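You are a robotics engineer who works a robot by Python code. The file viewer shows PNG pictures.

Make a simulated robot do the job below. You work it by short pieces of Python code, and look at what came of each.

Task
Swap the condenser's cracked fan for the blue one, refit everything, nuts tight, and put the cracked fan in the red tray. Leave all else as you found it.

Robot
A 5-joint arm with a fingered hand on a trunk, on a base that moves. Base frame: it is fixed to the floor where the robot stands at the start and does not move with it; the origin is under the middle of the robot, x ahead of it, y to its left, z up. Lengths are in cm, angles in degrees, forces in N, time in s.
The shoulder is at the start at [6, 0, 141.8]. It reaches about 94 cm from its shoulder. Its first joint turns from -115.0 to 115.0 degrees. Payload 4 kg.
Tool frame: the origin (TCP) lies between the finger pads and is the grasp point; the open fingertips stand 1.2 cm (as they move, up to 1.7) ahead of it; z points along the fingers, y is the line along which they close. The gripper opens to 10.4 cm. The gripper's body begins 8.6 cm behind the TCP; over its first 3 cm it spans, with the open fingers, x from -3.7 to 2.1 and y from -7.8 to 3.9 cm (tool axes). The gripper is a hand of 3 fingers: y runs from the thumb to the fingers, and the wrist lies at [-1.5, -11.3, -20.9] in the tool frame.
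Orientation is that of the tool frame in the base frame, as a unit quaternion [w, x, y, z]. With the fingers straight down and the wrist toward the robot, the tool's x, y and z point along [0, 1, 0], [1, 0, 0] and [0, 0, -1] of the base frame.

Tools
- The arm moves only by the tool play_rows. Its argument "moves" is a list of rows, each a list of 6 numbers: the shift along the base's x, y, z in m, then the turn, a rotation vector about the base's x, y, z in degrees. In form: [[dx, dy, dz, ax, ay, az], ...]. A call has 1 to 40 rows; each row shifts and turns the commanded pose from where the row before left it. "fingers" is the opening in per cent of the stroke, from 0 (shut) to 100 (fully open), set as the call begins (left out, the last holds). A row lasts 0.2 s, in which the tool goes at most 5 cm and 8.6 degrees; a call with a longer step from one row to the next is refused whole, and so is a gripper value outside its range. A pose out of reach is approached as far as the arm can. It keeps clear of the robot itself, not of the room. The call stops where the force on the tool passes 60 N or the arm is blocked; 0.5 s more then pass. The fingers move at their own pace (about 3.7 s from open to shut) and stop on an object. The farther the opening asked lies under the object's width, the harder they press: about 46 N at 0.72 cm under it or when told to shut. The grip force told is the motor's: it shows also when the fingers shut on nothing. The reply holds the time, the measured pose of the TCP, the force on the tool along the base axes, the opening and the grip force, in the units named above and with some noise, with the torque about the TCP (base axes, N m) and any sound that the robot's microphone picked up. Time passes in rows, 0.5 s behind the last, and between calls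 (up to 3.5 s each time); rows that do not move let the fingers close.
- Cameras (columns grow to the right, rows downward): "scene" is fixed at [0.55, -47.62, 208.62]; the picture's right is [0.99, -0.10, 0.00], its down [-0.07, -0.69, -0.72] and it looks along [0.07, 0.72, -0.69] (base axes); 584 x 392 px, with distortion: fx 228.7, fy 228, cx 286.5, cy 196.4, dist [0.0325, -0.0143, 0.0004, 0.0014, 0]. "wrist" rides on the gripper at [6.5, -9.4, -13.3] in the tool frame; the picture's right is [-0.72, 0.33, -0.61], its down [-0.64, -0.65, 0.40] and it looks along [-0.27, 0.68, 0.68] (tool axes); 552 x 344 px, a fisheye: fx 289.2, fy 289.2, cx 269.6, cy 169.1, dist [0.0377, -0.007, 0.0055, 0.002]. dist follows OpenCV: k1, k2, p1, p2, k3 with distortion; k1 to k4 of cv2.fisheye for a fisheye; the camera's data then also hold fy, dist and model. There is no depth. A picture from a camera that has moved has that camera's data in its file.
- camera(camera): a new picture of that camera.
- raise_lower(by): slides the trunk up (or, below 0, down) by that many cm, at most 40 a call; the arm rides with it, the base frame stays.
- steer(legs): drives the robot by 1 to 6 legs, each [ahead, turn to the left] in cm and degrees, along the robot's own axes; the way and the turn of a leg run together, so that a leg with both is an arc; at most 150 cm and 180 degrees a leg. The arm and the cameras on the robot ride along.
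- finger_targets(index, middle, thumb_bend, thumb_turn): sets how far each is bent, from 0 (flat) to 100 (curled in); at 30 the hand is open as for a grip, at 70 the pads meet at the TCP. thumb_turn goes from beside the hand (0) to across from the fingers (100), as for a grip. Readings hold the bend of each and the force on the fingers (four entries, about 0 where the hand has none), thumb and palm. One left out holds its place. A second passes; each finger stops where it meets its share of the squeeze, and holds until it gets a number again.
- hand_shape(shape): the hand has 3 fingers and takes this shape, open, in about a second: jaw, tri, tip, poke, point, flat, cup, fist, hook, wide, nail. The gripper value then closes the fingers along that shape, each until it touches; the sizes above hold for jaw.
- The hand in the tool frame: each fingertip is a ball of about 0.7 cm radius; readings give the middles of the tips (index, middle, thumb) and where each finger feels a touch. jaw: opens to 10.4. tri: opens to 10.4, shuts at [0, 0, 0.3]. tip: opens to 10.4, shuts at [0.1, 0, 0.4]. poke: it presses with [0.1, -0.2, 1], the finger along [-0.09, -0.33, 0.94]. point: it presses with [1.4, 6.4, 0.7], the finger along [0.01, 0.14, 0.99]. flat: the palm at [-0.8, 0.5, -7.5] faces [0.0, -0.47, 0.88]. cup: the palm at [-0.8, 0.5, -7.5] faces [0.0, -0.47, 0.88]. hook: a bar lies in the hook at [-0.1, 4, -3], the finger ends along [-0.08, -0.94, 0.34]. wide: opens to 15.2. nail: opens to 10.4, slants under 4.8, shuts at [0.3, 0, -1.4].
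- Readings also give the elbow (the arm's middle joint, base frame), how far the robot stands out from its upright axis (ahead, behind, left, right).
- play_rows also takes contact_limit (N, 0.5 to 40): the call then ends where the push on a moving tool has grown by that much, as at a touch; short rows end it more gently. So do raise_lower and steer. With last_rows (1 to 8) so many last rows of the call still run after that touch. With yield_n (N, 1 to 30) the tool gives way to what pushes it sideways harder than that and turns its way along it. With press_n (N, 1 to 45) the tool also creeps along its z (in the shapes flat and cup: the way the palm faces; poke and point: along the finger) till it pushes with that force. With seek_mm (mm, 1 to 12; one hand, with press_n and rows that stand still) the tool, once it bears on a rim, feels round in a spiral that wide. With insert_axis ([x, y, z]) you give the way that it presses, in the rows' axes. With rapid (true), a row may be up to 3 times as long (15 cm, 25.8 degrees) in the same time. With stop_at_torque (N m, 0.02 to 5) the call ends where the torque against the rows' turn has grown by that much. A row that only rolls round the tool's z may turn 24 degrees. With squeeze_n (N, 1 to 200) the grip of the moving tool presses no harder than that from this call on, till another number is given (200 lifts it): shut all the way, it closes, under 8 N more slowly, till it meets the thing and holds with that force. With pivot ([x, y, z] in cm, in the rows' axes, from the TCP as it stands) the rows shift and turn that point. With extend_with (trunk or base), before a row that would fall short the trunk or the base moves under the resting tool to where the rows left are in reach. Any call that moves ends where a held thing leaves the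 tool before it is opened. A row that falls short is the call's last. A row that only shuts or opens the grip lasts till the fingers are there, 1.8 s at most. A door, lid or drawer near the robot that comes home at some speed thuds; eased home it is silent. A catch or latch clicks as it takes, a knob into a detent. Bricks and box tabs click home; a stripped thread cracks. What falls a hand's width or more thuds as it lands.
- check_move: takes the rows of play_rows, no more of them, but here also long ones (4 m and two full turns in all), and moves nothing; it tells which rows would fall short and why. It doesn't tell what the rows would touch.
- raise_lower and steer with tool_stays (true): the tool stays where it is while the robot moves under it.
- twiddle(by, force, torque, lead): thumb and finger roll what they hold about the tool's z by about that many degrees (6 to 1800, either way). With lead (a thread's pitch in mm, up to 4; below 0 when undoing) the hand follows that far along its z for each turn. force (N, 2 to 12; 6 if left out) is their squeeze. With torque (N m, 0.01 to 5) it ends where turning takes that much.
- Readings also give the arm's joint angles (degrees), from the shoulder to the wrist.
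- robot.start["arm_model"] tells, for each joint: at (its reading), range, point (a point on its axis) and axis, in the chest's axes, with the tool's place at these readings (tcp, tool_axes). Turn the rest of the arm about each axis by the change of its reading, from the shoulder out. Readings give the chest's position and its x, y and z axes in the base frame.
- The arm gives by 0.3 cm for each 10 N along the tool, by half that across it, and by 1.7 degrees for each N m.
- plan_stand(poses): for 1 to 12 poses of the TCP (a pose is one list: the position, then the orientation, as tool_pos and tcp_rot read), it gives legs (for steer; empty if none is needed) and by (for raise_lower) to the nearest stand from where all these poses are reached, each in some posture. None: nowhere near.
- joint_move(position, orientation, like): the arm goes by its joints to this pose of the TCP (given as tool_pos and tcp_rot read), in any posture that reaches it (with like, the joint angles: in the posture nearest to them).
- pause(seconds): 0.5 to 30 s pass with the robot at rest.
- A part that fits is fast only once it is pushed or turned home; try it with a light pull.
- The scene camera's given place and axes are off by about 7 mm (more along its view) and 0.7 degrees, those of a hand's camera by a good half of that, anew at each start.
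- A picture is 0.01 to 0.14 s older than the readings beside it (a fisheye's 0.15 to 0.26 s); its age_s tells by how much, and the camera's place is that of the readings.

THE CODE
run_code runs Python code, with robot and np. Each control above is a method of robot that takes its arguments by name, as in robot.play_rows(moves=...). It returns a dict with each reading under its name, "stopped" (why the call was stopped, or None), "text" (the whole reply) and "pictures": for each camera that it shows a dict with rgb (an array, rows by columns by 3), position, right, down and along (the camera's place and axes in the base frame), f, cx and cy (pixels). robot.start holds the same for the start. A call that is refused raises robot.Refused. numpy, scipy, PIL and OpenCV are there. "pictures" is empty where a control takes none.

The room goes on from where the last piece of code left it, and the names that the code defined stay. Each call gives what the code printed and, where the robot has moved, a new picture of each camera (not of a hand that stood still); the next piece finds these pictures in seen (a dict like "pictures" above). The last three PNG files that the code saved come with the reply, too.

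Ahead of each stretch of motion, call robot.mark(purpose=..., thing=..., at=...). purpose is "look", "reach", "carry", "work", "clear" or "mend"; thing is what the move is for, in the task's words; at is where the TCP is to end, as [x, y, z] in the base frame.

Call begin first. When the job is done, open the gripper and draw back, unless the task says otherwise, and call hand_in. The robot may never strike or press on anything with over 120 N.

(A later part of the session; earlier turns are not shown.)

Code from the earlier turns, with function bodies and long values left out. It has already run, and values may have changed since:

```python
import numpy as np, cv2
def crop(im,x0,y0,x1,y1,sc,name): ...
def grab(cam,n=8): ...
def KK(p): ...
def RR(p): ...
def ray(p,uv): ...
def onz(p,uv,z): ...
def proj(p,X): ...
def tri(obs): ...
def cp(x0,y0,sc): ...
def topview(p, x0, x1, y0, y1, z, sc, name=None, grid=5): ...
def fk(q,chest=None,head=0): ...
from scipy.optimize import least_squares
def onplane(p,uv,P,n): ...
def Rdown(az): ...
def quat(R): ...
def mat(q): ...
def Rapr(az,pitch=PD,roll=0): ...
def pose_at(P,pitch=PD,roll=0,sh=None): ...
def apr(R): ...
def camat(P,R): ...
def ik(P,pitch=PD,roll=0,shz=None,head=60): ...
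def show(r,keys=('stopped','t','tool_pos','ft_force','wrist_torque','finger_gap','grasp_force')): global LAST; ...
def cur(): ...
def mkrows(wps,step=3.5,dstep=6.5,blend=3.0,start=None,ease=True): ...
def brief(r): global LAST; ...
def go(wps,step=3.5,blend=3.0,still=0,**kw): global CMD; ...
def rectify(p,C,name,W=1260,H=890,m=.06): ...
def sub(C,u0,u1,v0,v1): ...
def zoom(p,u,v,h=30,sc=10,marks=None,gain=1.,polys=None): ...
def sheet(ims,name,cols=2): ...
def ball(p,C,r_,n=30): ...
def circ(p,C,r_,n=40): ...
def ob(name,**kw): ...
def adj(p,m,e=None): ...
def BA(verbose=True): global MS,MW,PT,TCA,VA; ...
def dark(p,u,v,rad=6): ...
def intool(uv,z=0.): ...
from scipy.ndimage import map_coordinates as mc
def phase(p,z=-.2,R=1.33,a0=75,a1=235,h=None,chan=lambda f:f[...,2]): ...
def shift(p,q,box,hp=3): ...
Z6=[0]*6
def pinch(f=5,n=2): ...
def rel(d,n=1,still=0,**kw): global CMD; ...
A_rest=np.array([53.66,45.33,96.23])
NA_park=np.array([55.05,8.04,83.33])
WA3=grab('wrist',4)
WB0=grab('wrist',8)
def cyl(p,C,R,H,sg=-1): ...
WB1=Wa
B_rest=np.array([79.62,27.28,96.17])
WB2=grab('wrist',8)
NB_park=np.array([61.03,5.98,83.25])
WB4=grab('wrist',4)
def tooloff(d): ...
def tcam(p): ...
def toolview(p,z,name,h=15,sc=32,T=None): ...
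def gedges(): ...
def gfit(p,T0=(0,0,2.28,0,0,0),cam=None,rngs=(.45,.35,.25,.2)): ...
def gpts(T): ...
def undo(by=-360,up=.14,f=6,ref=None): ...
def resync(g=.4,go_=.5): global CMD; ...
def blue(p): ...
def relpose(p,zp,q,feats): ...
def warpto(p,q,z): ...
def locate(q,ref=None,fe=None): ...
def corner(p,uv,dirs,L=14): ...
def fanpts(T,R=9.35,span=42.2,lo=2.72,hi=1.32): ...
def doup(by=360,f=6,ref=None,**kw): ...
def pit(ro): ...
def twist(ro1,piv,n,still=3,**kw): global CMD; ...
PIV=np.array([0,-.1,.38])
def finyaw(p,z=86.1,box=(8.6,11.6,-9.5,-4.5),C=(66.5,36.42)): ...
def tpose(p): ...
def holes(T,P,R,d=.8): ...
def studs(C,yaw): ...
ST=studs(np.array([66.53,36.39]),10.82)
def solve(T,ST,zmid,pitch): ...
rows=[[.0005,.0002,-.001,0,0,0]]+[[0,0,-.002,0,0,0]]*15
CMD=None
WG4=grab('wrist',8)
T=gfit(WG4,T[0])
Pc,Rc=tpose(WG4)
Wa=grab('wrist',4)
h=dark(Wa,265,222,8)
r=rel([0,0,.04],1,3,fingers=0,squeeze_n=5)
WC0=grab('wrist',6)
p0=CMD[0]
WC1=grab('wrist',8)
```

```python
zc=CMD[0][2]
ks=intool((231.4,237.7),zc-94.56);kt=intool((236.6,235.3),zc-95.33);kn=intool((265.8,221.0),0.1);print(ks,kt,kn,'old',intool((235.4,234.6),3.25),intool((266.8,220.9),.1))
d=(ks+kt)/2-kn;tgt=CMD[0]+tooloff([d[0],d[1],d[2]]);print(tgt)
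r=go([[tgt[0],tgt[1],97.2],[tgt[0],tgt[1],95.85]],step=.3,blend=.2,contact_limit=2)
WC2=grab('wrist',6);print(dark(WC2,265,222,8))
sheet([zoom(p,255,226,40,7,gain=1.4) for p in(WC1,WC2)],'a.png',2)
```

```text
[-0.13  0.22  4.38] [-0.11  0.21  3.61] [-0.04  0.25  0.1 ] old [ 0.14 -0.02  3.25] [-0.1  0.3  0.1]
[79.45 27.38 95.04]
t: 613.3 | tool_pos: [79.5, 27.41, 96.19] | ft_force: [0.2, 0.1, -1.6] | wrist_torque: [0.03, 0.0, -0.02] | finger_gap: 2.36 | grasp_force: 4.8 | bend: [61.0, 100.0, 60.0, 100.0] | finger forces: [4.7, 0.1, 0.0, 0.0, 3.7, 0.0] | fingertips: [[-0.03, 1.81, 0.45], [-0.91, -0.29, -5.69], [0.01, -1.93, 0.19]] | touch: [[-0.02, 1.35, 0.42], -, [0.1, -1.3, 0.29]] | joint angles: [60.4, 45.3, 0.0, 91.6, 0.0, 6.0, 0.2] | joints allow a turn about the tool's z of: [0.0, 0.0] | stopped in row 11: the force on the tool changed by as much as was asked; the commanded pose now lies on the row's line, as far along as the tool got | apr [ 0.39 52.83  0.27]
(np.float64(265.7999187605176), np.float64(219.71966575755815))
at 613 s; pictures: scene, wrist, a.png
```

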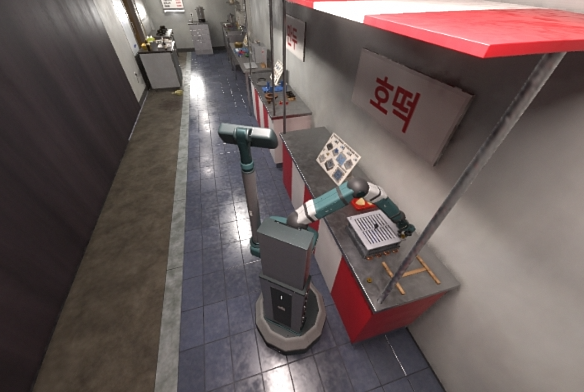

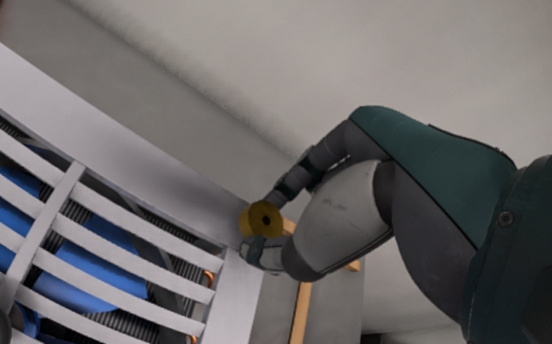

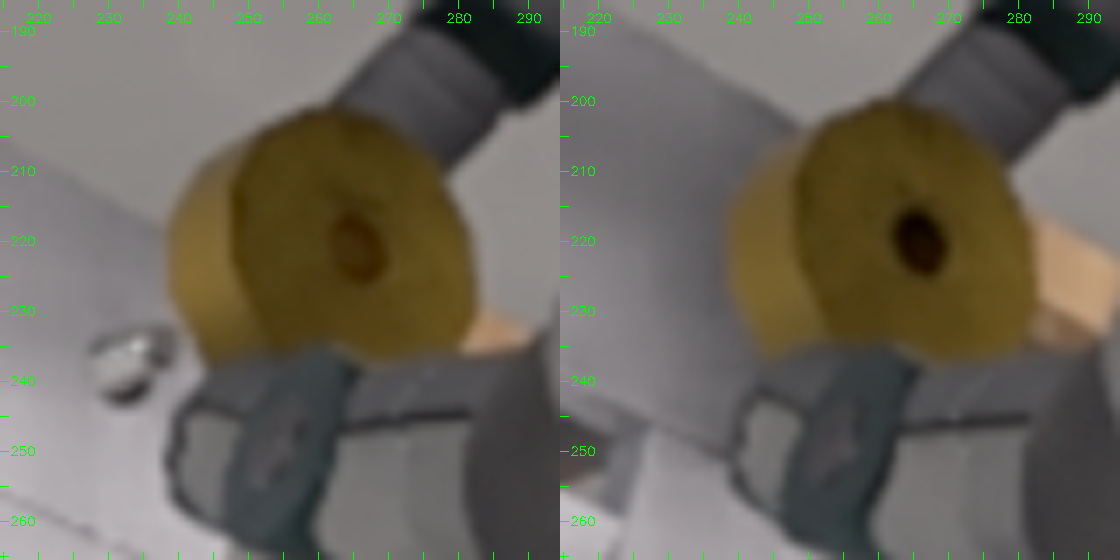

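```python
robot.mark(purpose='work',thing='far brass nut',at=[79.5,27.4,95.85])
BX=[(195,235,228,300),(257,212,274,231)]
r,Wb=doup(215,5,ref=WC2)
if r['stopped'] is None:
    resync();rel([0,0,-.2],1,1)
    r,Wb=doup(400,6,ref=WC2)
```

```text
t: 628.0 | tool_pos: [79.41, 27.32, 96.54] | ft_force: [0.4, -0.4, -0.1] | wrist_torque: [0.01, 0.02, 0.02] | finger_gap: 2.97 | grasp_force: 0.1 | bend: [58.0, 95.0, 61.0, 100.0] | finger forces: [0.1, 0.0, 0.0, 0.0, 0.0, 0.0] | fingertips: [[0.68, 2.16, 0.47], [-0.96, -0.28, -4.96], [-0.62, -2.04, 0.19]] | joint angles: [60.4, 45.2, 0.0, 91.6, 0.0, 6.1, 0.2] | fingers rolled: 217.0 | strokes: 7 | apr [ 0.39 52.83  0.27]
[264.34 220.46] [array([-0.39, -0.14]), array([-1.46,  0.56])]
  from ref [array([-0.39, -0.14]), array([-1.46,  0.58])]
t: 628.7 | tool_pos: [79.37, 27.3, 96.26] | ft_force: [0.1, 0.1, 0.4] | wrist_torque: [0.01, -0.02, 0.02] | finger_gap: 2.9 | grasp_force: 0.1 | bend: [57.0, 93.0, 59.0, 100.0] | finger forces: [0.0, 0.0, 0.1, 0.1, 0.0, 0.0] | fingertips: [[0.09, 2.26, 0.42], [-0.93, -0.35, -4.76], [-0.05, -2.38, 0.32]] | joint angles: [60.4, 45.4, 0.0, 91.7, 0.0, 5.9, 0.2] | joints allow a turn about the tool's z of: [0.0, 0.0] | apr [ 0.39 52.83  0.27]
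t: 655.0 | tool_pos: [79.36, 27.29, 96.26] | ft_force: [-0.1, 0.8, -0.5] | mean force: [1.08, -0.2, 0.1] | wrist_torque: [-0.03, -0.01, -0.02] | finger_gap: 2.71 | grasp_force: 0.1 | bend: [59.0, 94.0, 63.0, 100.0] | finger forces: [0.0, 0.1, 0.0, 0.1, 0.0, 0.1] | fingertips: [[0.79, 2.12, 0.4], [-0.72, -0.33, -4.92], [-0.75, -2.04, 0.3]] | joint angles: [60.4, 45.4, 0.0, 91.7, 0.0, 5.9, 0.2] | fingers rolled: 402.0 | strokes: 12 | apr [ 0.39 52.83  0.27]
[265.22 219.56] [array([0.27, 0.02]), array([-0.72,  0.33])]
  from ref [array([ 0.93, -1.23]), array([-0.62, -0.36])]
at 655 s; pictures: scene, wrist, a.png
```

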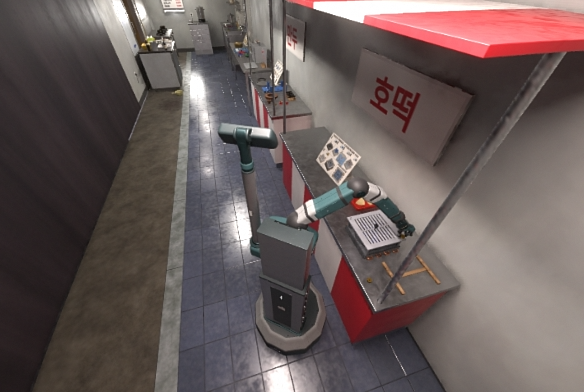

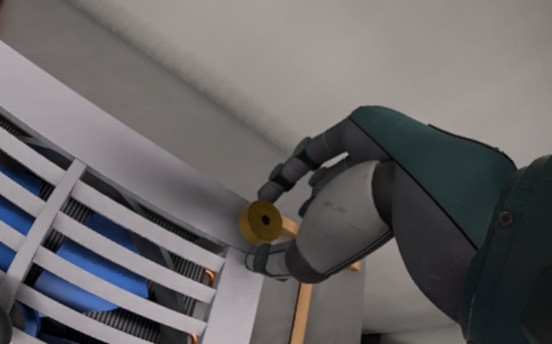

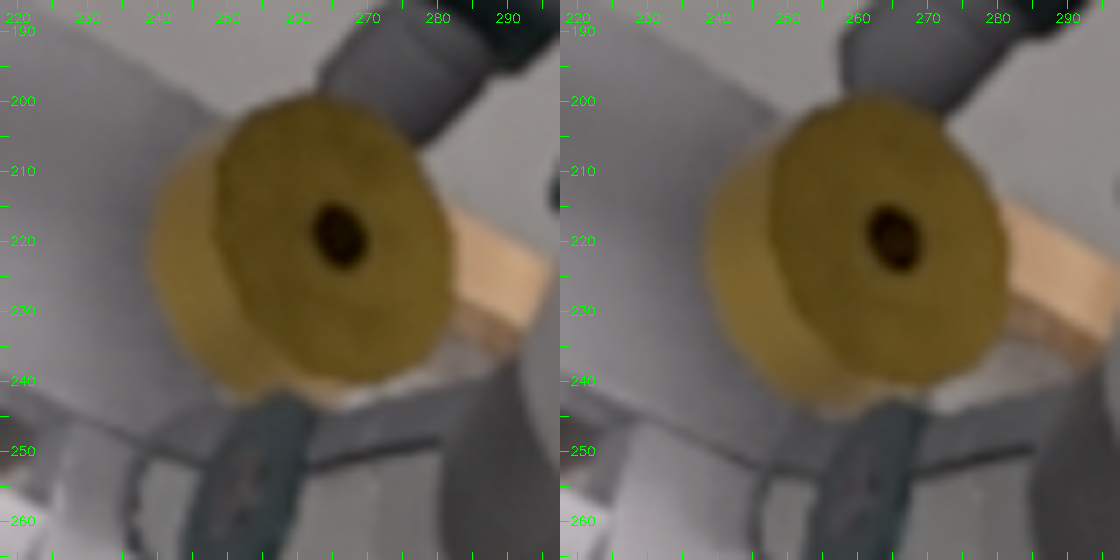

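```python
rel(tooloff([0,.12,.22]),1,1)
r,Wb=doup(400,6,ref=WC2)
if r['stopped'] is None: r,Wb=doup(240,8,ref=WC2)
```

```text
t: 655.6 | tool_pos: [79.53, 27.32, 96.05] | ft_force: [0.3, -0.8, 0.1] | wrist_torque: [-0.01, -0.01, 0.0] | finger_gap: 3.05 | grasp_force: 0.0 | bend: [57.0, 93.0, 59.0, 100.0] | finger forces: [0.1, 0.0, 0.0, 0.1, 0.0, 0.1] | fingertips: [[0.0, 2.29, 0.4], [-0.79, -0.37, -4.69], [-0.08, -2.41, 0.39]] | joint angles: [60.4, 45.8, 0.0, 91.3, 0.0, 5.8, 0.2] | joints allow a turn about the tool's z of: [0.0, 0.0] | apr [ 0.39 52.83  0.27]
t: 680.0 | tool_pos: [79.54, 27.33, 96.06] | ft_force: [-0.4, -0.5, 0.0] | mean force: [-0.34, -0.45, 0.06] | wrist_torque: [-0.01, 0.0, 0.02] | finger_gap: 2.56 | grasp_force: 0.0 | bend: [59.0, 94.0, 64.0, 100.0] | finger forces: [0.0, 0.0, 0.0, 0.1, 0.0, 0.1] | fingertips: [[0.72, 2.07, 0.4], [-0.83, -0.35, -4.96], [-0.96, -2.08, 0.28]] | joint angles: [60.4, 45.8, 0.0, 91.3, 0.0, 5.8, 0.2] | fingers rolled: 399.0 | strokes: 11 | apr [ 0.39 52.83  0.27]
[264.94 221.05] [array([0.55, 0.44]), array([-0.22,  0.75])]
  from ref [array([1.24, 0.  ]), array([-0.86,  1.13])]
t: 698.7 | tool_pos: [79.55, 27.33, 96.06] | ft_force: [-1.4, 0.0, -0.7] | mean force: [-1.07, -0.55, 0.31] | wrist_torque: [-0.01, -0.01, 0.01] | finger_gap: 2.54 | grasp_force: 0.0 | bend: [58.0, 94.0, 64.0, 100.0] | finger forces: [0.0, 0.1, 0.0, 0.1, 0.0, 0.0] | fingertips: [[0.49, 2.25, 0.31], [-0.88, -0.41, -4.87], [-0.48, -2.15, 0.41]] | joint angles: [60.4, 45.8, 0.0, 91.3, 0.0, 5.8, 0.2] | fingers rolled: 239.0 | strokes: 8 | apr [ 0.39 52.83  0.27]
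[264.06 221.56] [array([-0.18,  0.16]), array([-0.91,  0.42])]
  from ref [array([1.08, 0.17]), array([-1.78,  1.6 ])]
at 699 s; pictures: scene, wrist, a.png
```

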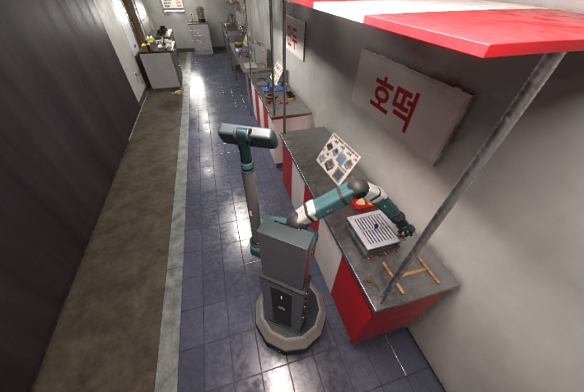

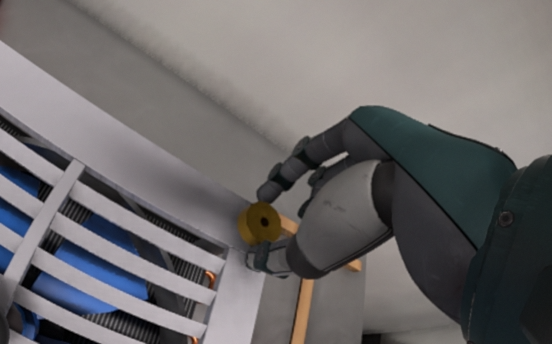

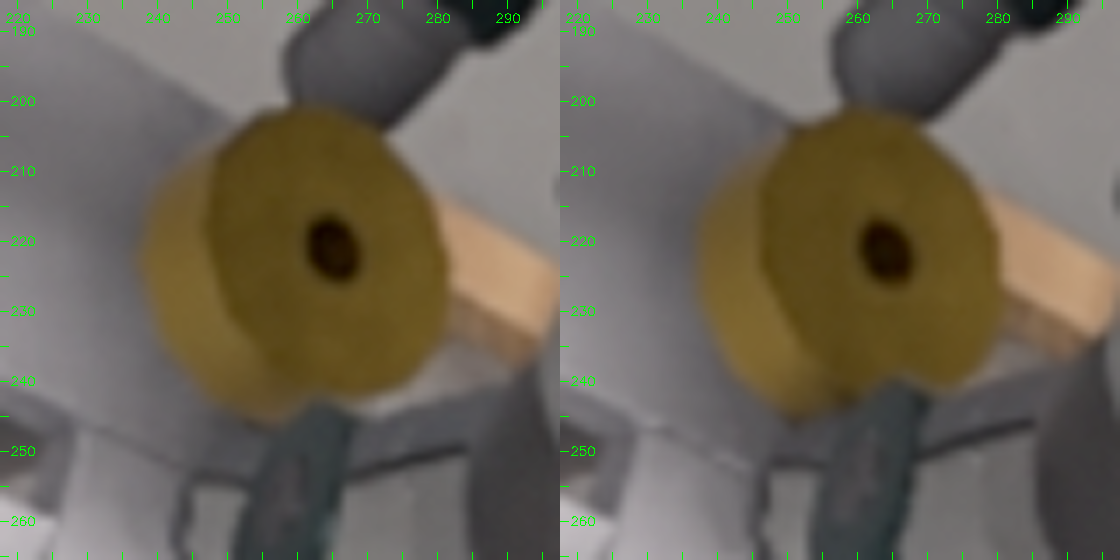

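```python
print([shift(WB1,Wb,bx) for bx in BX])
rel([0,0,-.1],1,1)
r,Wb=doup(300,8,ref=WB1)
```

```text
[array([1.49, 0.3 ]), array([ 0.88, -0.18])]
t: 699.2 | tool_pos: [79.52, 27.36, 95.9] | ft_force: [-0.3, 0.0, 0.0] | wrist_torque: [-0.02, 0.0, -0.03] | finger_gap: 2.99 | grasp_force: 0.0 | bend: [57.0, 93.0, 58.0, 100.0] | finger forces: [0.0, 0.0, 0.0, 0.0, 0.1, 0.1] | fingertips: [[0.03, 2.24, 0.39], [-0.98, -0.38, -4.63], [-0.03, -2.33, 0.3]] | joint angles: [60.4, 45.9, 0.0, 91.2, 0.0, 5.7, 0.2] | joints allow a turn about the tool's z of: [0.0, 0.0] | apr [ 0.39 52.83  0.27]
t: 706.2 | tool_pos: [79.52, 27.37, 95.91] | ft_force: [0.1, -0.5, 0.0] | mean force: [0.58, 0.0, 0.16] | wrist_torque: [-0.04, 0.05, 0.0] | finger_gap: 3.05 | grasp_force: 0.0 | bend: [58.0, 94.0, 57.0, 100.0] | finger forces: [0.1, 0.0, 0.0, 0.1, 0.0, 0.0] | fingertips: [[-0.01, 2.19, 0.45], [-0.86, -0.25, -4.85], [-0.01, -2.45, 0.28]] | joint angles: [60.4, 45.9, 0.0, 91.2, 0.0, 5.7, 0.2] | fingers rolled: 65.0 | strokes: 2 | stopped: it turns too hard, or the strokes slip, at about 0.16 N m | apr [ 0.39 52.83  0.27]
[265.37 221.04] [array([ 0.79, -0.22]), array([ 1.35, -0.37])]
  from ref [array([ 2.28, -0.04]), array([ 2.32, -0.5 ])]
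at 706 s; pictures: scene, wrist, a.png
```

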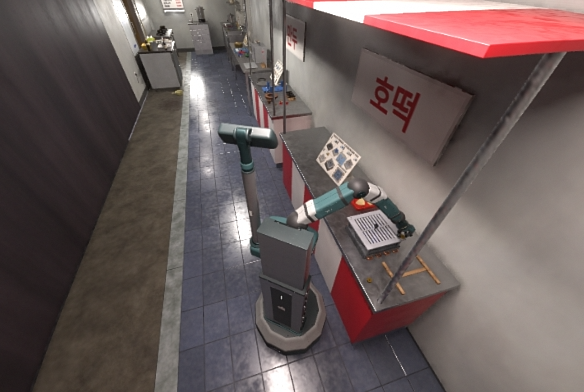

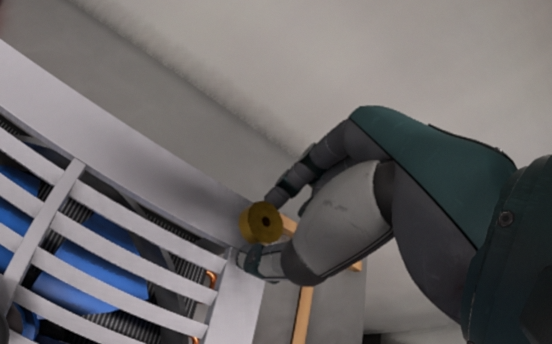

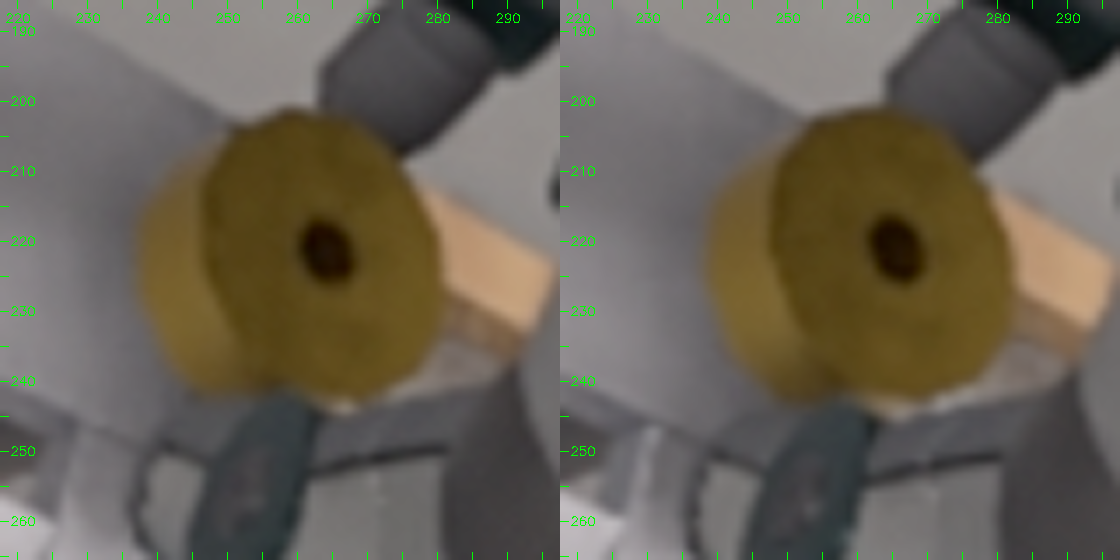

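```python
CMD=None;resync()
rel([0,0,0],1,3,fingers=0,squeeze_n=12);resync(.5,.5)
r=twist(14,PIV,7,still=2,stop_at_torque=.18)
WC3=grab('wrist',6)
sheet([zoom(p,258,225,36,8,gain=1.6) for p in(WB1,WC3)],'a.png',2)
```

```text
t: 707.9 | tool_pos: [79.55, 27.33, 95.89] | ft_force: [1.7, -1.5, 0.7] | mean force: [0.58, -0.48, 0.06] | wrist_torque: [0.0, -0.02, 0.01] | finger_gap: 2.15 | grasp_force: 5.5 | bend: [62.0, 100.0, 61.0, 100.0] | finger forces: [6.4, 0.0, 0.1, 0.1, 5.7, 0.0] | fingertips: [[0.0, 1.72, 0.38], [-0.82, -0.29, -5.68], [0.04, -2.0, 0.3]] | touch: [[0.11, 1.27, 0.42], -, [0.06, -1.56, 0.28]] | joint angles: [60.4, 45.9, 0.0, 91.2, 0.0, 5.7, 0.2] | joints allow a turn about the tool's z of: [0.0, 0.0] | apr [ 0.39 52.83  0.27]
t: 710.2 | tool_pos: [79.56, 27.31, 95.86] | ft_force: [-1.6, -0.7, 0.9] | mean force: [-0.26, -0.91, -0.01] | wrist_torque: [0.01, -0.03, 0.04] | finger_gap: 2.14 | grasp_force: 11.0 | bend: [62.0, 100.0, 61.0, 100.0] | finger forces: [8.3, 0.0, 0.1, 0.1, 8.3, 0.0] | fingertips: [[-0.03, 1.61, 0.41], [-0.81, -0.19, -5.92], [-0.1, -2.03, 0.28]] | touch: [[0.12, 1.14, 0.39], -, [-0.07, -1.43, 0.3]] | joint angles: [61.1, 45.7, 0.0, 92.6, 0.0, 4.1, 13.7] | joints allow a turn about the tool's z of: [0.0, 0.0] | apr [-0.5  52.46 13.56]
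at 710 s; pictures: scene, wrist, a.png
```

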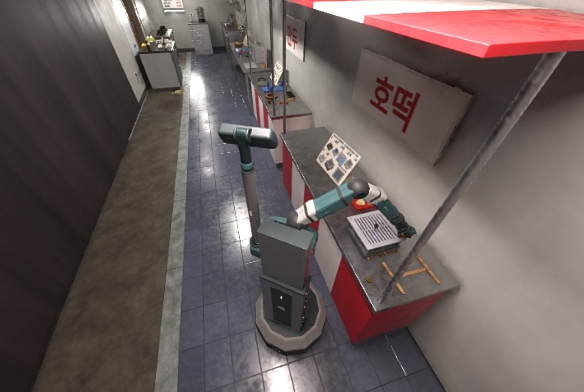

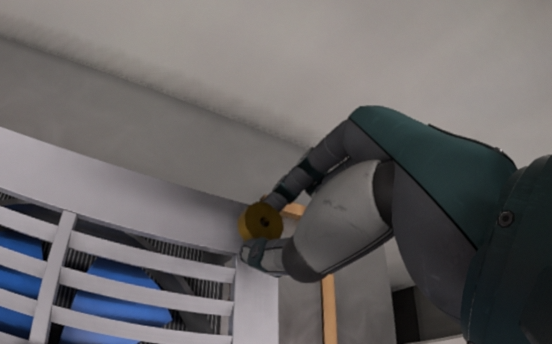

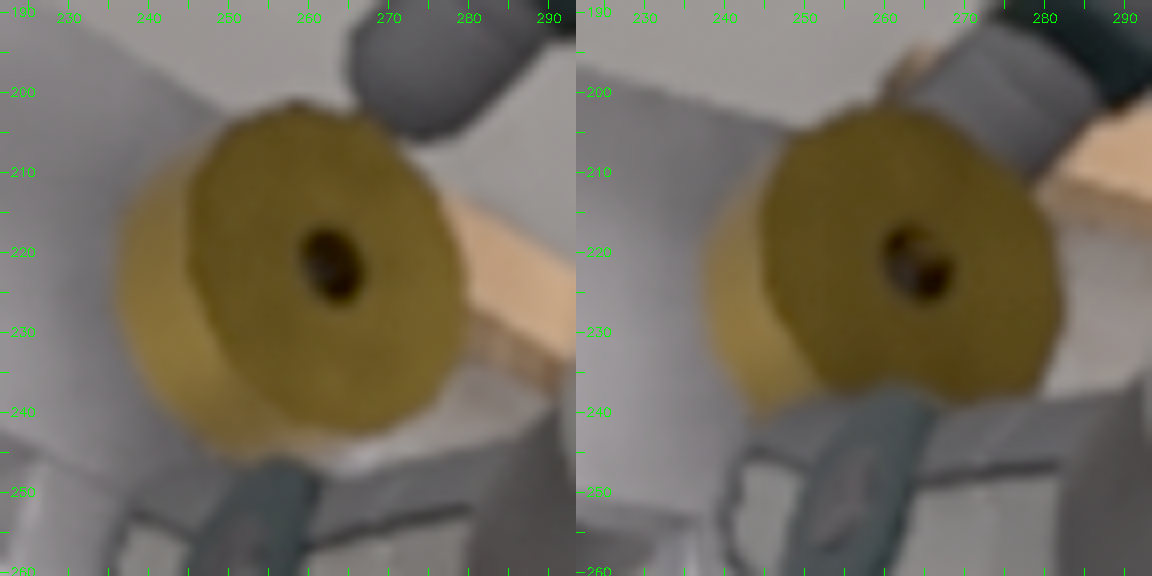

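```python
resync(.3,.3)
r=twist(36,PIV,9,still=2,stop_at_torque=.16)
```

```text
t: 714.0 | tool_pos: [79.46, 27.27, 95.91] | ft_force: [0.3, -0.2, -0.4] | mean force: [0.28, -0.28, -0.15] | wrist_torque: [0.0, 0.01, 0.2] | finger_gap: 2.01 | grasp_force: 12.2 | bend: [62.0, 100.0, 62.0, 100.0] | finger forces: [13.1, 0.1, 0.0, 0.0, 13.4, 0.0] | fingertips: [[-0.06, 1.68, 0.38], [-0.81, -0.19, -5.92], [-0.14, -1.91, 0.3]] | touch: [[-0.15, 1.23, 0.36], -, [0.01, -1.34, 0.3]] | joint angles: [62.1, 44.7, 0.0, 99.0, 0.0, -6.6, 35.5] | joints allow a turn about the tool's z of: [0.0, 0.0] | apr [-1.38 47.15 35.52]
at 714 s; pictures: scene, wrist
```

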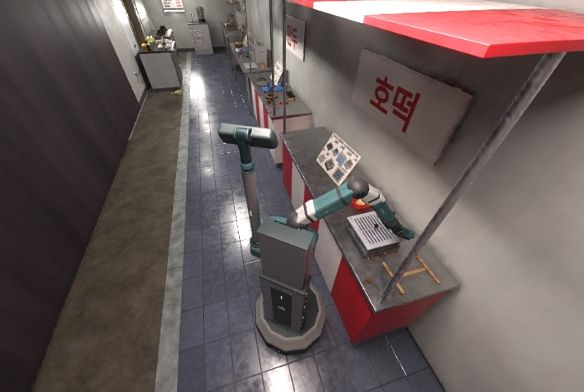

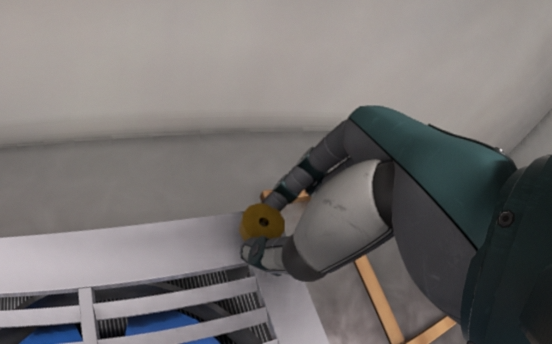

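```python
r=twist(41,PIV,3,still=2,stop_at_torque=.1)
```

```text
t: 715.8 | tool_pos: [79.36, 26.95, 95.73] | ft_force: [-5.0, -4.4, 0.1] | mean force: [-1.0, -0.54, 0.0] | wrist_torque: [-0.04, 0.0, 0.05] | finger_gap: 2.19 | grasp_force: 12.8 | bend: [63.0, 100.0, 61.0, 100.0] | finger forces: [8.9, 0.1, 0.0, 0.1, 12.0, 0.0] | fingertips: [[-0.08, 1.66, 0.27], [-0.81, -0.19, -5.92], [0.21, -1.96, 0.34]] | touch: [[0.18, 1.2, 0.45], -, [0.3, -1.5, 0.32]] | joint angles: [62.4, 44.6, 0.0, 101.0, 0.0, -10.2, 40.6] | joints allow a turn about the tool's z of: [0.0, 0.0] | apr [-1.88 45.4  40.59]
at 716 s; pictures: scene, wrist
```

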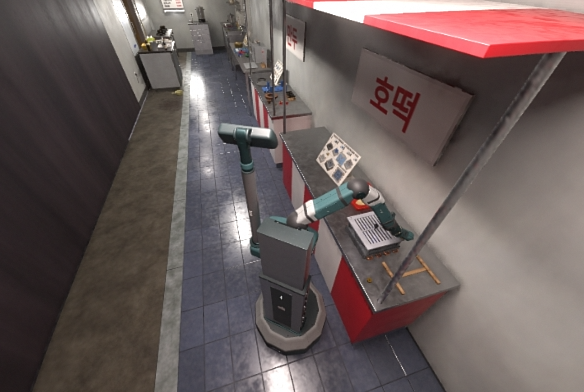

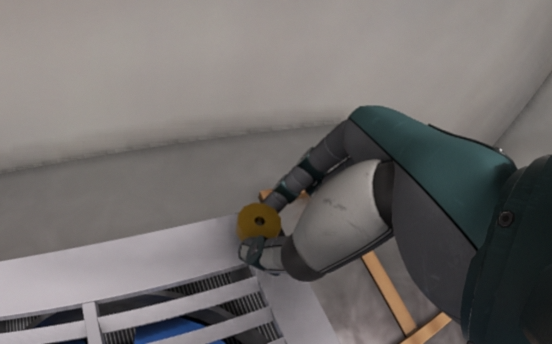

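```python
robot.mark(purpose='mend',thing='far brass nut',at=[79.5,27.35,95.9])
brief(robot.play_rows(moves=[Z6],fingers=35))
r=twist(0,PIV,7,still=3);resync(.4,.6)
WC4=grab('wrist',10);h=dark(WC4,265,222,7);print(h,intool(h,.13));print(phase(WC4,h=h),[shift(WB1,WC4,bx) for bx in BX])
print(phase(Wb,h=dark(Wb,265,222,7)),phase(WB1,h=dark(WB1,264,222,7)))
sheet([zoom(p,258,225,36,8,gain=1.6) for p in(WB1,WC4)],'a.png',2)
```

```text
t: 718.1 | tool_pos: [79.36, 27.27, 95.71] | ft_force: [0.8, 0.2, -0.8] | mean force: [-0.49, -0.46, -0.11] | wrist_torque: [-0.02, 0.02, -0.01] | finger_gap: 3.84 | grasp_force: 0.0 | bend: [56.0, 93.0, 56.0, 100.0] | finger forces: [0.0, 0.0, 0.1, 0.0, 0.0, 0.0] | fingertips: [[-0.03, 2.63, 0.47], [-0.91, -0.37, -4.72], [-0.02, -2.59, 0.39]] | joint angles: [62.3, 44.7, 0.0, 101.0, 0.0, -10.2, 40.7] | joints allow a turn about the tool's z of: [0.0, 0.0] | apr [-1.54 45.41 40.68]
t: 720.1 | tool_pos: [79.57, 27.29, 95.89] | ft_force: [1.7, 0.2, 0.2] | mean force: [0.01, 0.19, -0.1] | wrist_torque: [0.01, -0.02, 0.01] | finger_gap: 3.84 | grasp_force: 0.0 | bend: [56.0, 93.0, 56.0, 100.0] | finger forces: [0.0, 0.0, 0.0, 0.0, 0.1, 0.0] | fingertips: [[-0.03, 2.63, 0.47], [-0.91, -0.37, -4.72], [-0.02, -2.59, 0.39]] | joint angles: [60.4, 46.0, 0.0, 91.1, 0.0, 6.0, -0.1] | joints allow a turn about the tool's z of: [0.0, 0.0] | apr [ 0.28 53.   -0.27]
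(np.float64(264.66470785762255), np.float64(221.03626595030224)) [0.02 0.21 0.13]
hole [264.66 221.04] C [ 0.17 -0.03 -0.2 ] R 1.36 amp 0.013 phase 26.8 [array([ 1.19, -0.57]), array([ 1.69, -0.35])]
hole [265.41 221.06] C [ 0.13  0.01 -0.2 ] R 1.36 amp 0.018 phase 26.6 hole [263.04 221.62] C [ 0.26 -0.14 -0.2 ] R 1.34 amp 0.013 phase 21.3
at 720 s; pictures: scene, wrist, a.png
```

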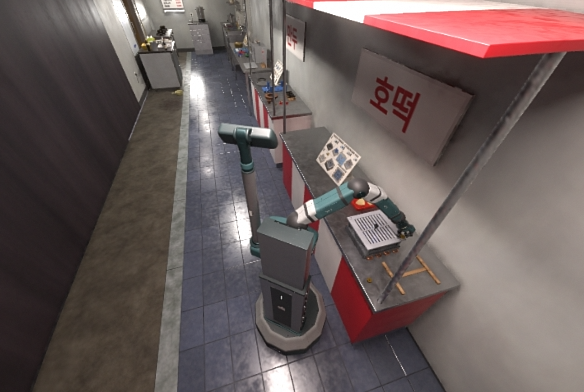

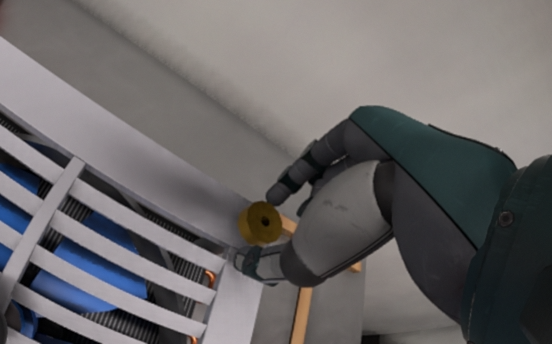

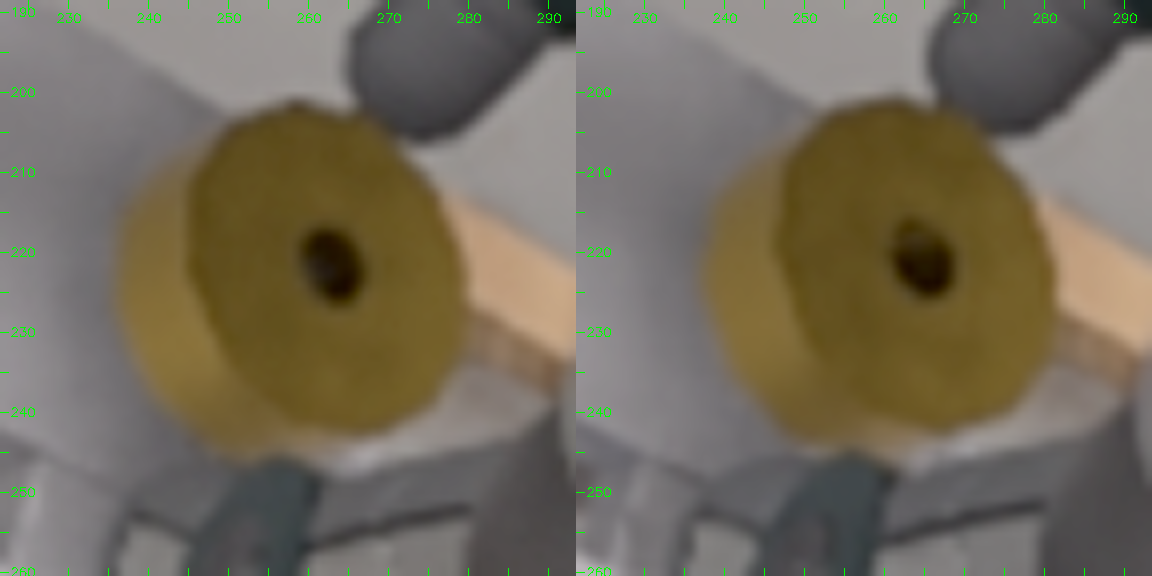

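```python
robot.mark(purpose='work',thing='far brass nut',at=[79.55,27.33,95.9])
rel([0,0,0],1,8,fingers=0,squeeze_n=12);resync(.3,.3)
for ro in(4,8,12):
    r=twist(ro,PIV,2,still=1)
    if r['wrist_torque'][2]>.16 or r['stopped']: break
```

```text
t: 723.2 | tool_pos: [79.54, 27.26, 95.89] | ft_force: [-0.7, -0.7, -0.2] | mean force: [-0.77, -0.75, 0.06] | wrist_torque: [-0.06, -0.02, 0.01] | finger_gap: 2.38 | grasp_force: 9.4 | bend: [62.0, 100.0, 61.0, 100.0] | finger forces: [6.8, 0.1, 0.1, 0.1, 7.9, 0.0] | fingertips: [[-0.05, 1.68, 0.23], [-0.92, -0.17, -5.84], [0.04, -1.92, 0.3]] | touch: [[0.17, 1.32, 0.3], -, [0.22, -1.43, 0.36]] | joint angles: [60.5, 45.9, 0.0, 91.2, 0.0, 5.9, -0.1] | joints allow a turn about the tool's z of: [0.0, 0.0] | apr [ 0.06 53.08 -0.13]
t: 724.3 | tool_pos: [79.53, 27.29, 95.88] | ft_force: [-1.2, -0.9, 0.3] | wrist_torque: [0.0, 0.05, 0.01] | finger_gap: 2.38 | grasp_force: 12.0 | bend: [62.0, 100.0, 62.0, 100.0] | finger forces: [8.8, 0.0, 0.1, 0.0, 10.4, 0.1] | fingertips: [[-0.05, 1.68, 0.23], [-0.92, -0.17, -5.84], [-0.07, -1.88, 0.26]] | touch: [[0.07, 1.31, 0.33], -, [0.02, -1.33, 0.33]] | joint angles: [60.7, 45.8, 0.0, 91.7, 0.0, 5.3, 4.1] | joints allow a turn about the tool's z of: [0.0, 0.0] | apr [-0.1  52.84  4.04]
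t: 725.2 | tool_pos: [79.52, 27.3, 95.88] | ft_force: [-0.2, 0.0, -0.8] | wrist_torque: [0.0, 0.0, 0.05] | finger_gap: 2.38 | grasp_force: 11.9 | bend: [62.0, 100.0, 62.0, 100.0] | finger forces: [8.6, 0.0, 0.0, 0.1, 10.6, 0.1] | fingertips: [[-0.05, 1.68, 0.23], [-0.92, -0.17, -5.84], [-0.07, -1.88, 0.26]] | touch: [[0.07, 1.23, 0.24], -, [-0.05, -1.35, 0.31]] | joint angles: [60.9, 45.7, 0.0, 92.1, 0.0, 4.8, 7.9] | joints allow a turn about the tool's z of: [0.0, 0.0] | apr [-0.06 52.67  8.06]
t: 725.9 | tool_pos: [79.57, 27.3, 95.91] | ft_force: [-1.4, -0.1, 0.7] | wrist_torque: [0.04, -0.04, 0.06] | finger_gap: 2.39 | grasp_force: 12.0 | bend: [62.0, 100.0, 62.0, 100.0] | finger forces: [8.5, 0.1, 0.0, 0.1, 9.2, 0.1] | fingertips: [[-0.05, 1.68, 0.23], [-0.92, -0.17, -5.84], [0.04, -1.93, 0.32]] | touch: [[0.15, 1.27, 0.28], -, [-0.14, -1.36, 0.37]] | joint angles: [61.1, 45.6, 0.0, 92.5, 0.0, 4.3, 11.9] | joints allow a turn about the tool's z of: [0.0, 0.0] | apr [-0.49 52.54 11.81]
at 726 s; pictures: scene, wrist
```

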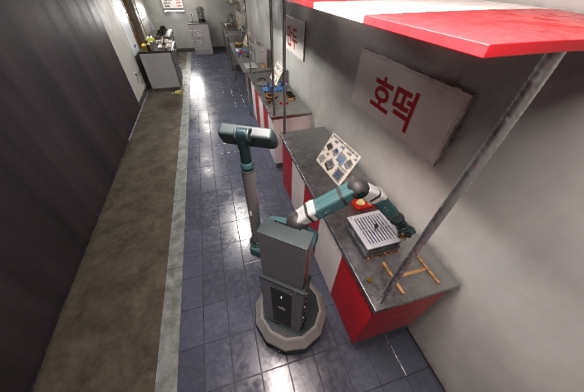

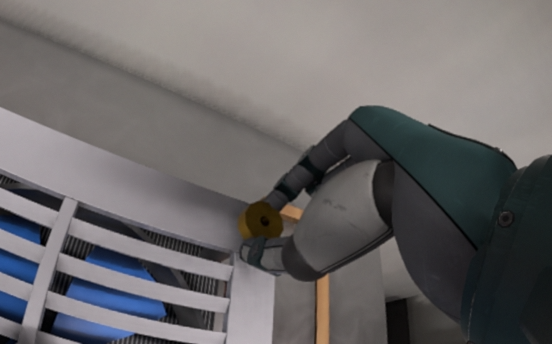

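```python
WC5=grab('wrist',12)
def wphase(p,z=95.72,R=1.33,rng=None,h=None,draw=None):
    w=adj(p,MW);h=dark(p,264,222,7) if h is None else h
    C=onz(w,h,z);f=p['rgb'].astype(float);g=f[...,2];A=np.radians(np.concatenate([np.arange(a0,a1,1.5) for a0,a1 in rng]));rs=np.linspace(R-.25,R+.25,51);out=[]
    for t in A:
        uv=proj(w,C+np.outer(rs,[np.cos(t),np.sin(t),0]));v=mc(g,[uv[:,1],uv[:,0]],order=3);d=np.abs(np.gradient(v))**3;out.append((d*rs).sum()/d.sum())
    out=np.array(out);M=np.stack([np.ones_like(A),np.cos(A),np.sin(A),np.cos(12*A),np.sin(12*A)],1)
    k=least_squares(lambda k:M@k-out,np.r_[R,np.zeros(4)],loss='cauchy',f_scale=.015).x
    return 'C %s amp %.3f phase %.1f'%(C,np.hypot(k[3],k[4]),np.degrees(np.arctan2(k[4],k[3]))/12%30),C
ims=[]
for n,p in[('orig',WB1),('after twiddle',Wb),('roll14',WC3),('back',WC4),('now',WC5)]:
    t_,C=wphase(p,rng=[(-110,35)]);print(n,t_)
    o=topview(adj(p,MW),C[0]-2,C[0]+2,C[1]-2,C[1]+2,95.72,100,None,0)[:400,:400];ims.append((255*(o/255.)**.6).astype(np.uint8))
sheet(ims,'a.png',3)
```

```text
orig C [79.72 27.52 95.72] amp 0.013 phase 9.5
after twiddle C [79.95 27.4  95.72] amp 0.016 phase 4.1
roll14 C [79.78 27.38 95.72] amp 0.017 phase 7.0
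back C [79.93 27.44 95.72] amp 0.013 phase 4.6
now C [79.71 27.4  95.72] amp 0.025 phase 3.0
at 726 s; pictures: a.png
```

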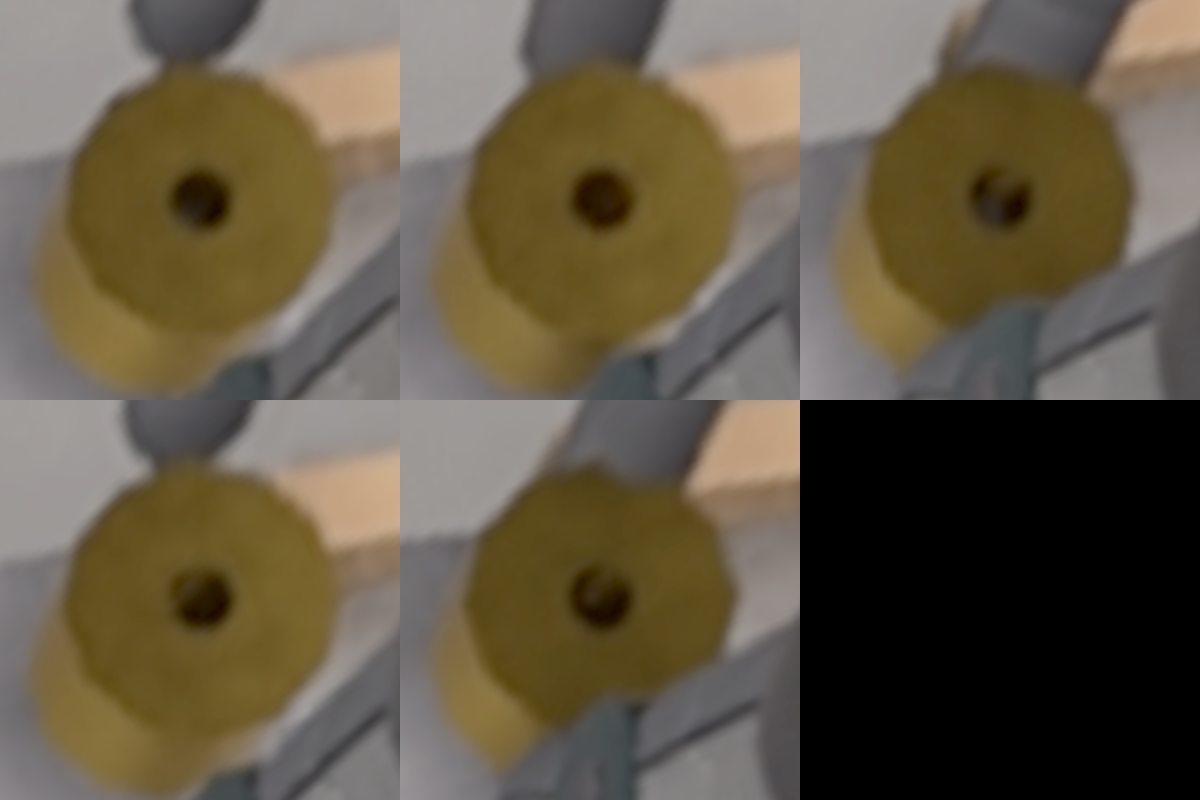

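```python
robot.mark(purpose='clear',thing='far brass nut',at=[79.6,27.4,99.4])
brief(robot.play_rows(moves=[Z6],fingers=38));resync(.3,.3)
p0=CMD[0]
go([[p0[0],p0[1],97.6,pit(6),6],[79.6,27.4,99.4]],step=1.,blend=.5,still=2);resync(.3,.5)
WC6=grab('wrist',12)
sheet([zoom(p,238,234,22,13,gain=1.6) for p in(WB0,WC6)],'a.png',2)
print([shift(WB0,WC6,bx) for bx in[(185,240,215,290),(60,165,100,205),(231,225,248,243)]])
```

```text
t: 727.1 | tool_pos: [79.59, 27.25, 95.92] | ft_force: [1.1, 0.0, 0.5] | mean force: [-0.12, 0.13, -0.1] | wrist_torque: [0.01, -0.02, -0.03] | finger_gap: 3.85 | grasp_force: 0.1 | bend: [54.0, 94.0, 55.0, 100.0] | finger forces: [0.0, 0.1, 0.1, 0.0, 0.0, 0.1] | fingertips: [[0.02, 2.68, 0.4], [-0.86, -0.42, -4.84], [-0.05, -2.78, 0.29]] | joint angles: [61.1, 45.6, 0.0, 92.5, 0.0, 4.3, 12.0] | joints allow a turn about the tool's z of: [0.0, 0.0] | apr [-0.56 52.46 11.94]
t: 728.6 | tool_pos: [79.68, 27.46, 99.53] | ft_force: [-0.2, -0.2, -0.1] | mean force: [0.24, 0.14, -0.06] | wrist_torque: [0.0, 0.0, 0.01] | finger_gap: 3.79 | grasp_force: 0.0 | bend: [54.0, 93.0, 55.0, 100.0] | finger forces: [0.0, 0.0, 0.1, 0.0, 0.0, 0.1] | fingertips: [[0.02, 2.68, 0.4], [-0.89, -0.31, -4.78], [-0.03, -2.71, 0.28]] | joint angles: [60.4, 42.2, 0.0, 91.0, 0.0, 9.9, 0.0] | joints allow a turn about the tool's z of: [0.0, 0.0] | apr [ 0.23 53.08 -0.13]
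  err [0.08 0.06 0.13]
[array([-2.69,  1.83]), array([-0.44,  3.85]), array([-4.32,  1.92])]
at 729 s; pictures: scene, wrist, a.png
```

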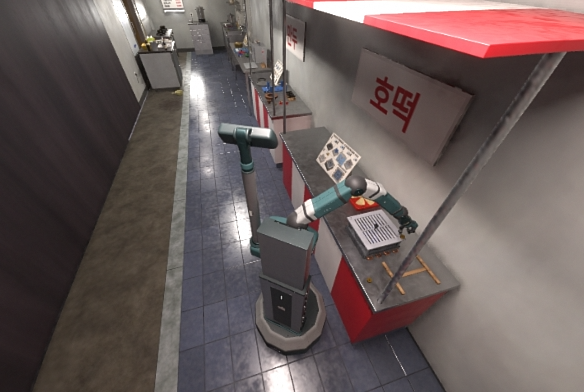

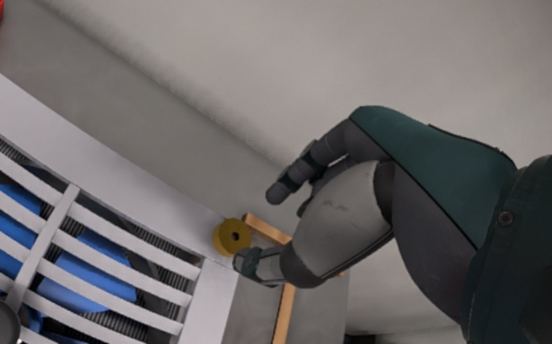

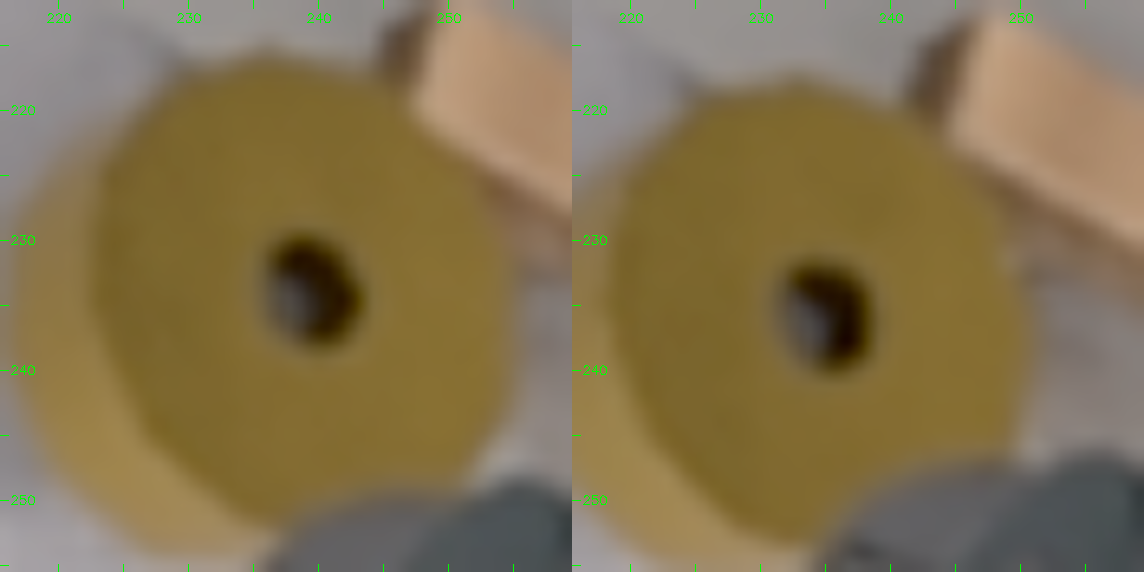

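```python
robot.mark(purpose='reach',thing='near brass nut',at=NA_park.tolist())
go([[76,21,101.5],[57,9,96],[55.05,8.04,89],[55.05,8.04,85.6]],step=4.2,blend=5);resync(.5,.6)
go([[55.05,8.04,83.4]],step=.6,still=2);resync(.3)
Wa=grab('wrist',4);h=dark(Wa,265,222,8);print(h,intool(h,.13),dark(WA3,265,222,8))
```

```text
t: 731.3 | tool_pos: [54.91, 8.01, 85.56] | ft_force: [-0.1, -0.5, -0.6] | wrist_torque: [-0.03, -0.02, -0.01] | finger_gap: 3.79 | grasp_force: 0.1 | bend: [54.0, 93.0, 55.0, 100.0] | finger forces: [0.0, 0.0, 0.1, 0.1, 0.0, 0.0] | fingertips: [[0.02, 2.68, 0.4], [-0.89, -0.31, -4.78], [-0.03, -2.71, 0.28]] | joint angles: [85.9, 43.3, 0.0, 131.7, 0.0, -31.9, 0.1] | joints allow a turn about the tool's z of: [0.0, 0.0] | apr [-25.02  53.13   0.37]
  err [-0.14 -0.03 -0.04]
t: 732.7 | tool_pos: [55.08, 7.89, 83.39] | ft_force: [0.1, -0.6, -0.3] | mean force: [-0.08, -0.02, 0.09] | wrist_torque: [0.0, 0.01, -0.01] | finger_gap: 3.79 | grasp_force: 0.1 | bend: [54.0, 93.0, 55.0, 100.0] | finger forces: [0.0, 0.0, 0.1, 0.1, 0.1, 0.0] | fingertips: [[0.02, 2.68, 0.4], [-0.89, -0.31, -4.78], [-0.03, -2.71, 0.28]] | joint angles: [85.9, 47.3, 0.0, 129.9, 0.0, -34.2, 0.1] | joints allow a turn about the tool's z of: [0.0, 0.0] | apr [-25.1   53.03   0.27]
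  err [ 0.03 -0.15 -0.01]
(np.float64(263.04418873476254), np.float64(222.32587221521646)) [0.08 0.06 0.13] (np.float64(265.11712931618143), np.float64(221.72477995937712))
at 733 s; pictures: scene, wrist
```

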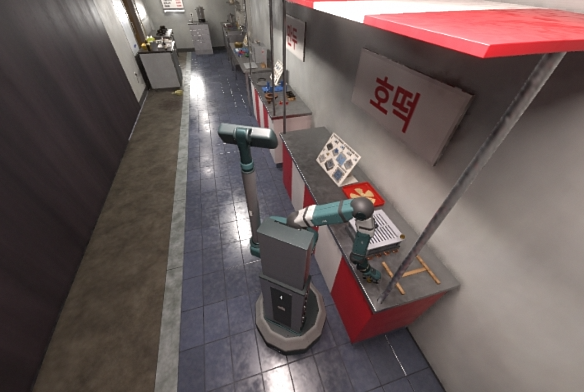

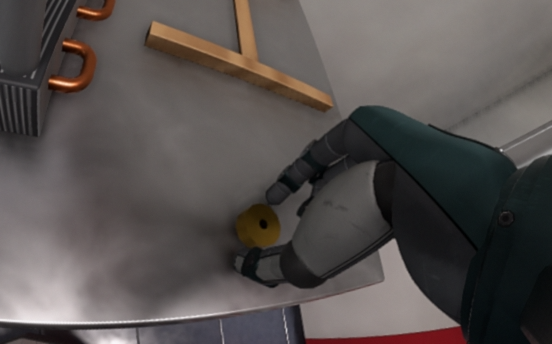

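```python
r=rel(tooloff([.08,-.05,.05]),1,3,fingers=0,squeeze_n=5);resync(.3)
WD0=grab('wrist',6);print(dark(WD0,265,222,7))
assert r['finger forces'][0]>2 and r['finger forces'][4]>2
print(ik((54.3,27,101)),ik((53.6,45.2,99)))
robot.mark(purpose='carry',thing='near brass nut',at=A_rest.tolist())
p0=CMD[0]
go([[p0[0],p0[1],94],[55,13,101],[53.5,45.15,101],[53.5,45.15,99.0]],step=4,blend=4,still=4);resync(.5,.6)
WD1=grab('wrist',8);print(dark(WD1,265,222,7))
sheet([zoom(p,250,226,32,9,gain=1.4) for p in(WD0,WD1)],'a.png',2)
```

```text
t: 734.0 | tool_pos: [55.13, 8.07, 83.41] | ft_force: [0.6, 0.5, -0.5] | mean force: [0.18, -0.05, 0.01] | wrist_torque: [-0.01, 0.0, -0.01] | finger_gap: 2.23 | grasp_force: 5.4 | bend: [62.0, 95.0, 60.0, 100.0] | finger forces: [4.9, 0.0, 0.0, 0.1, 4.8, 0.1] | fingertips: [[0.08, 1.64, 0.35], [-0.82, -0.27, -5.03], [-0.03, -2.11, 0.33]] | touch: [[-0.02, 1.11, 0.44], -, [0.12, -1.48, 0.33]] | joint angles: [85.8, 47.4, 0.0, 129.9, 0.0, -34.3, 0.2] | joints allow a turn about the tool's z of: [0.0, 0.0] | apr [-25.1   53.03   0.27]
(np.float64(264.52782668130317), np.float64(222.84352022534745))
[ 60.02   9.95   0.   143.66   0.   -10.61   0.  ] [ 35.34  17.98   0.   136.67   0.   -11.66   0.  ]
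t: 737.9 | tool_pos: [53.46, 45.34, 99.06] | ft_force: [-1.4, 0.6, -1.0] | mean force: [0.07, 0.28, -0.26] | wrist_torque: [0.0, 0.0, -0.03] | finger_gap: 2.12 | grasp_force: 5.4 | bend: [62.0, 99.0, 60.0, 100.0] | finger forces: [5.0, 0.1, 0.0, 0.1, 5.0, 0.0] | fingertips: [[0.08, 1.64, 0.35], [-0.85, -0.31, -5.67], [-0.03, -2.11, 0.33]] | touch: [[-0.03, 1.08, 0.38], -, [0.14, -1.51, 0.27]] | joint angles: [36.0, 17.9, 0.0, 137.1, 0.0, -12.3, 0.0] | joints allow a turn about the tool's z of: [0.0, 0.0] | apr [24.71 52.84 -0.05]
  err [-0.04  0.19  0.06]
(np.float64(264.81278813389457), np.float64(224.33861161221355))
at 738 s; pictures: scene, wrist, a.png
```

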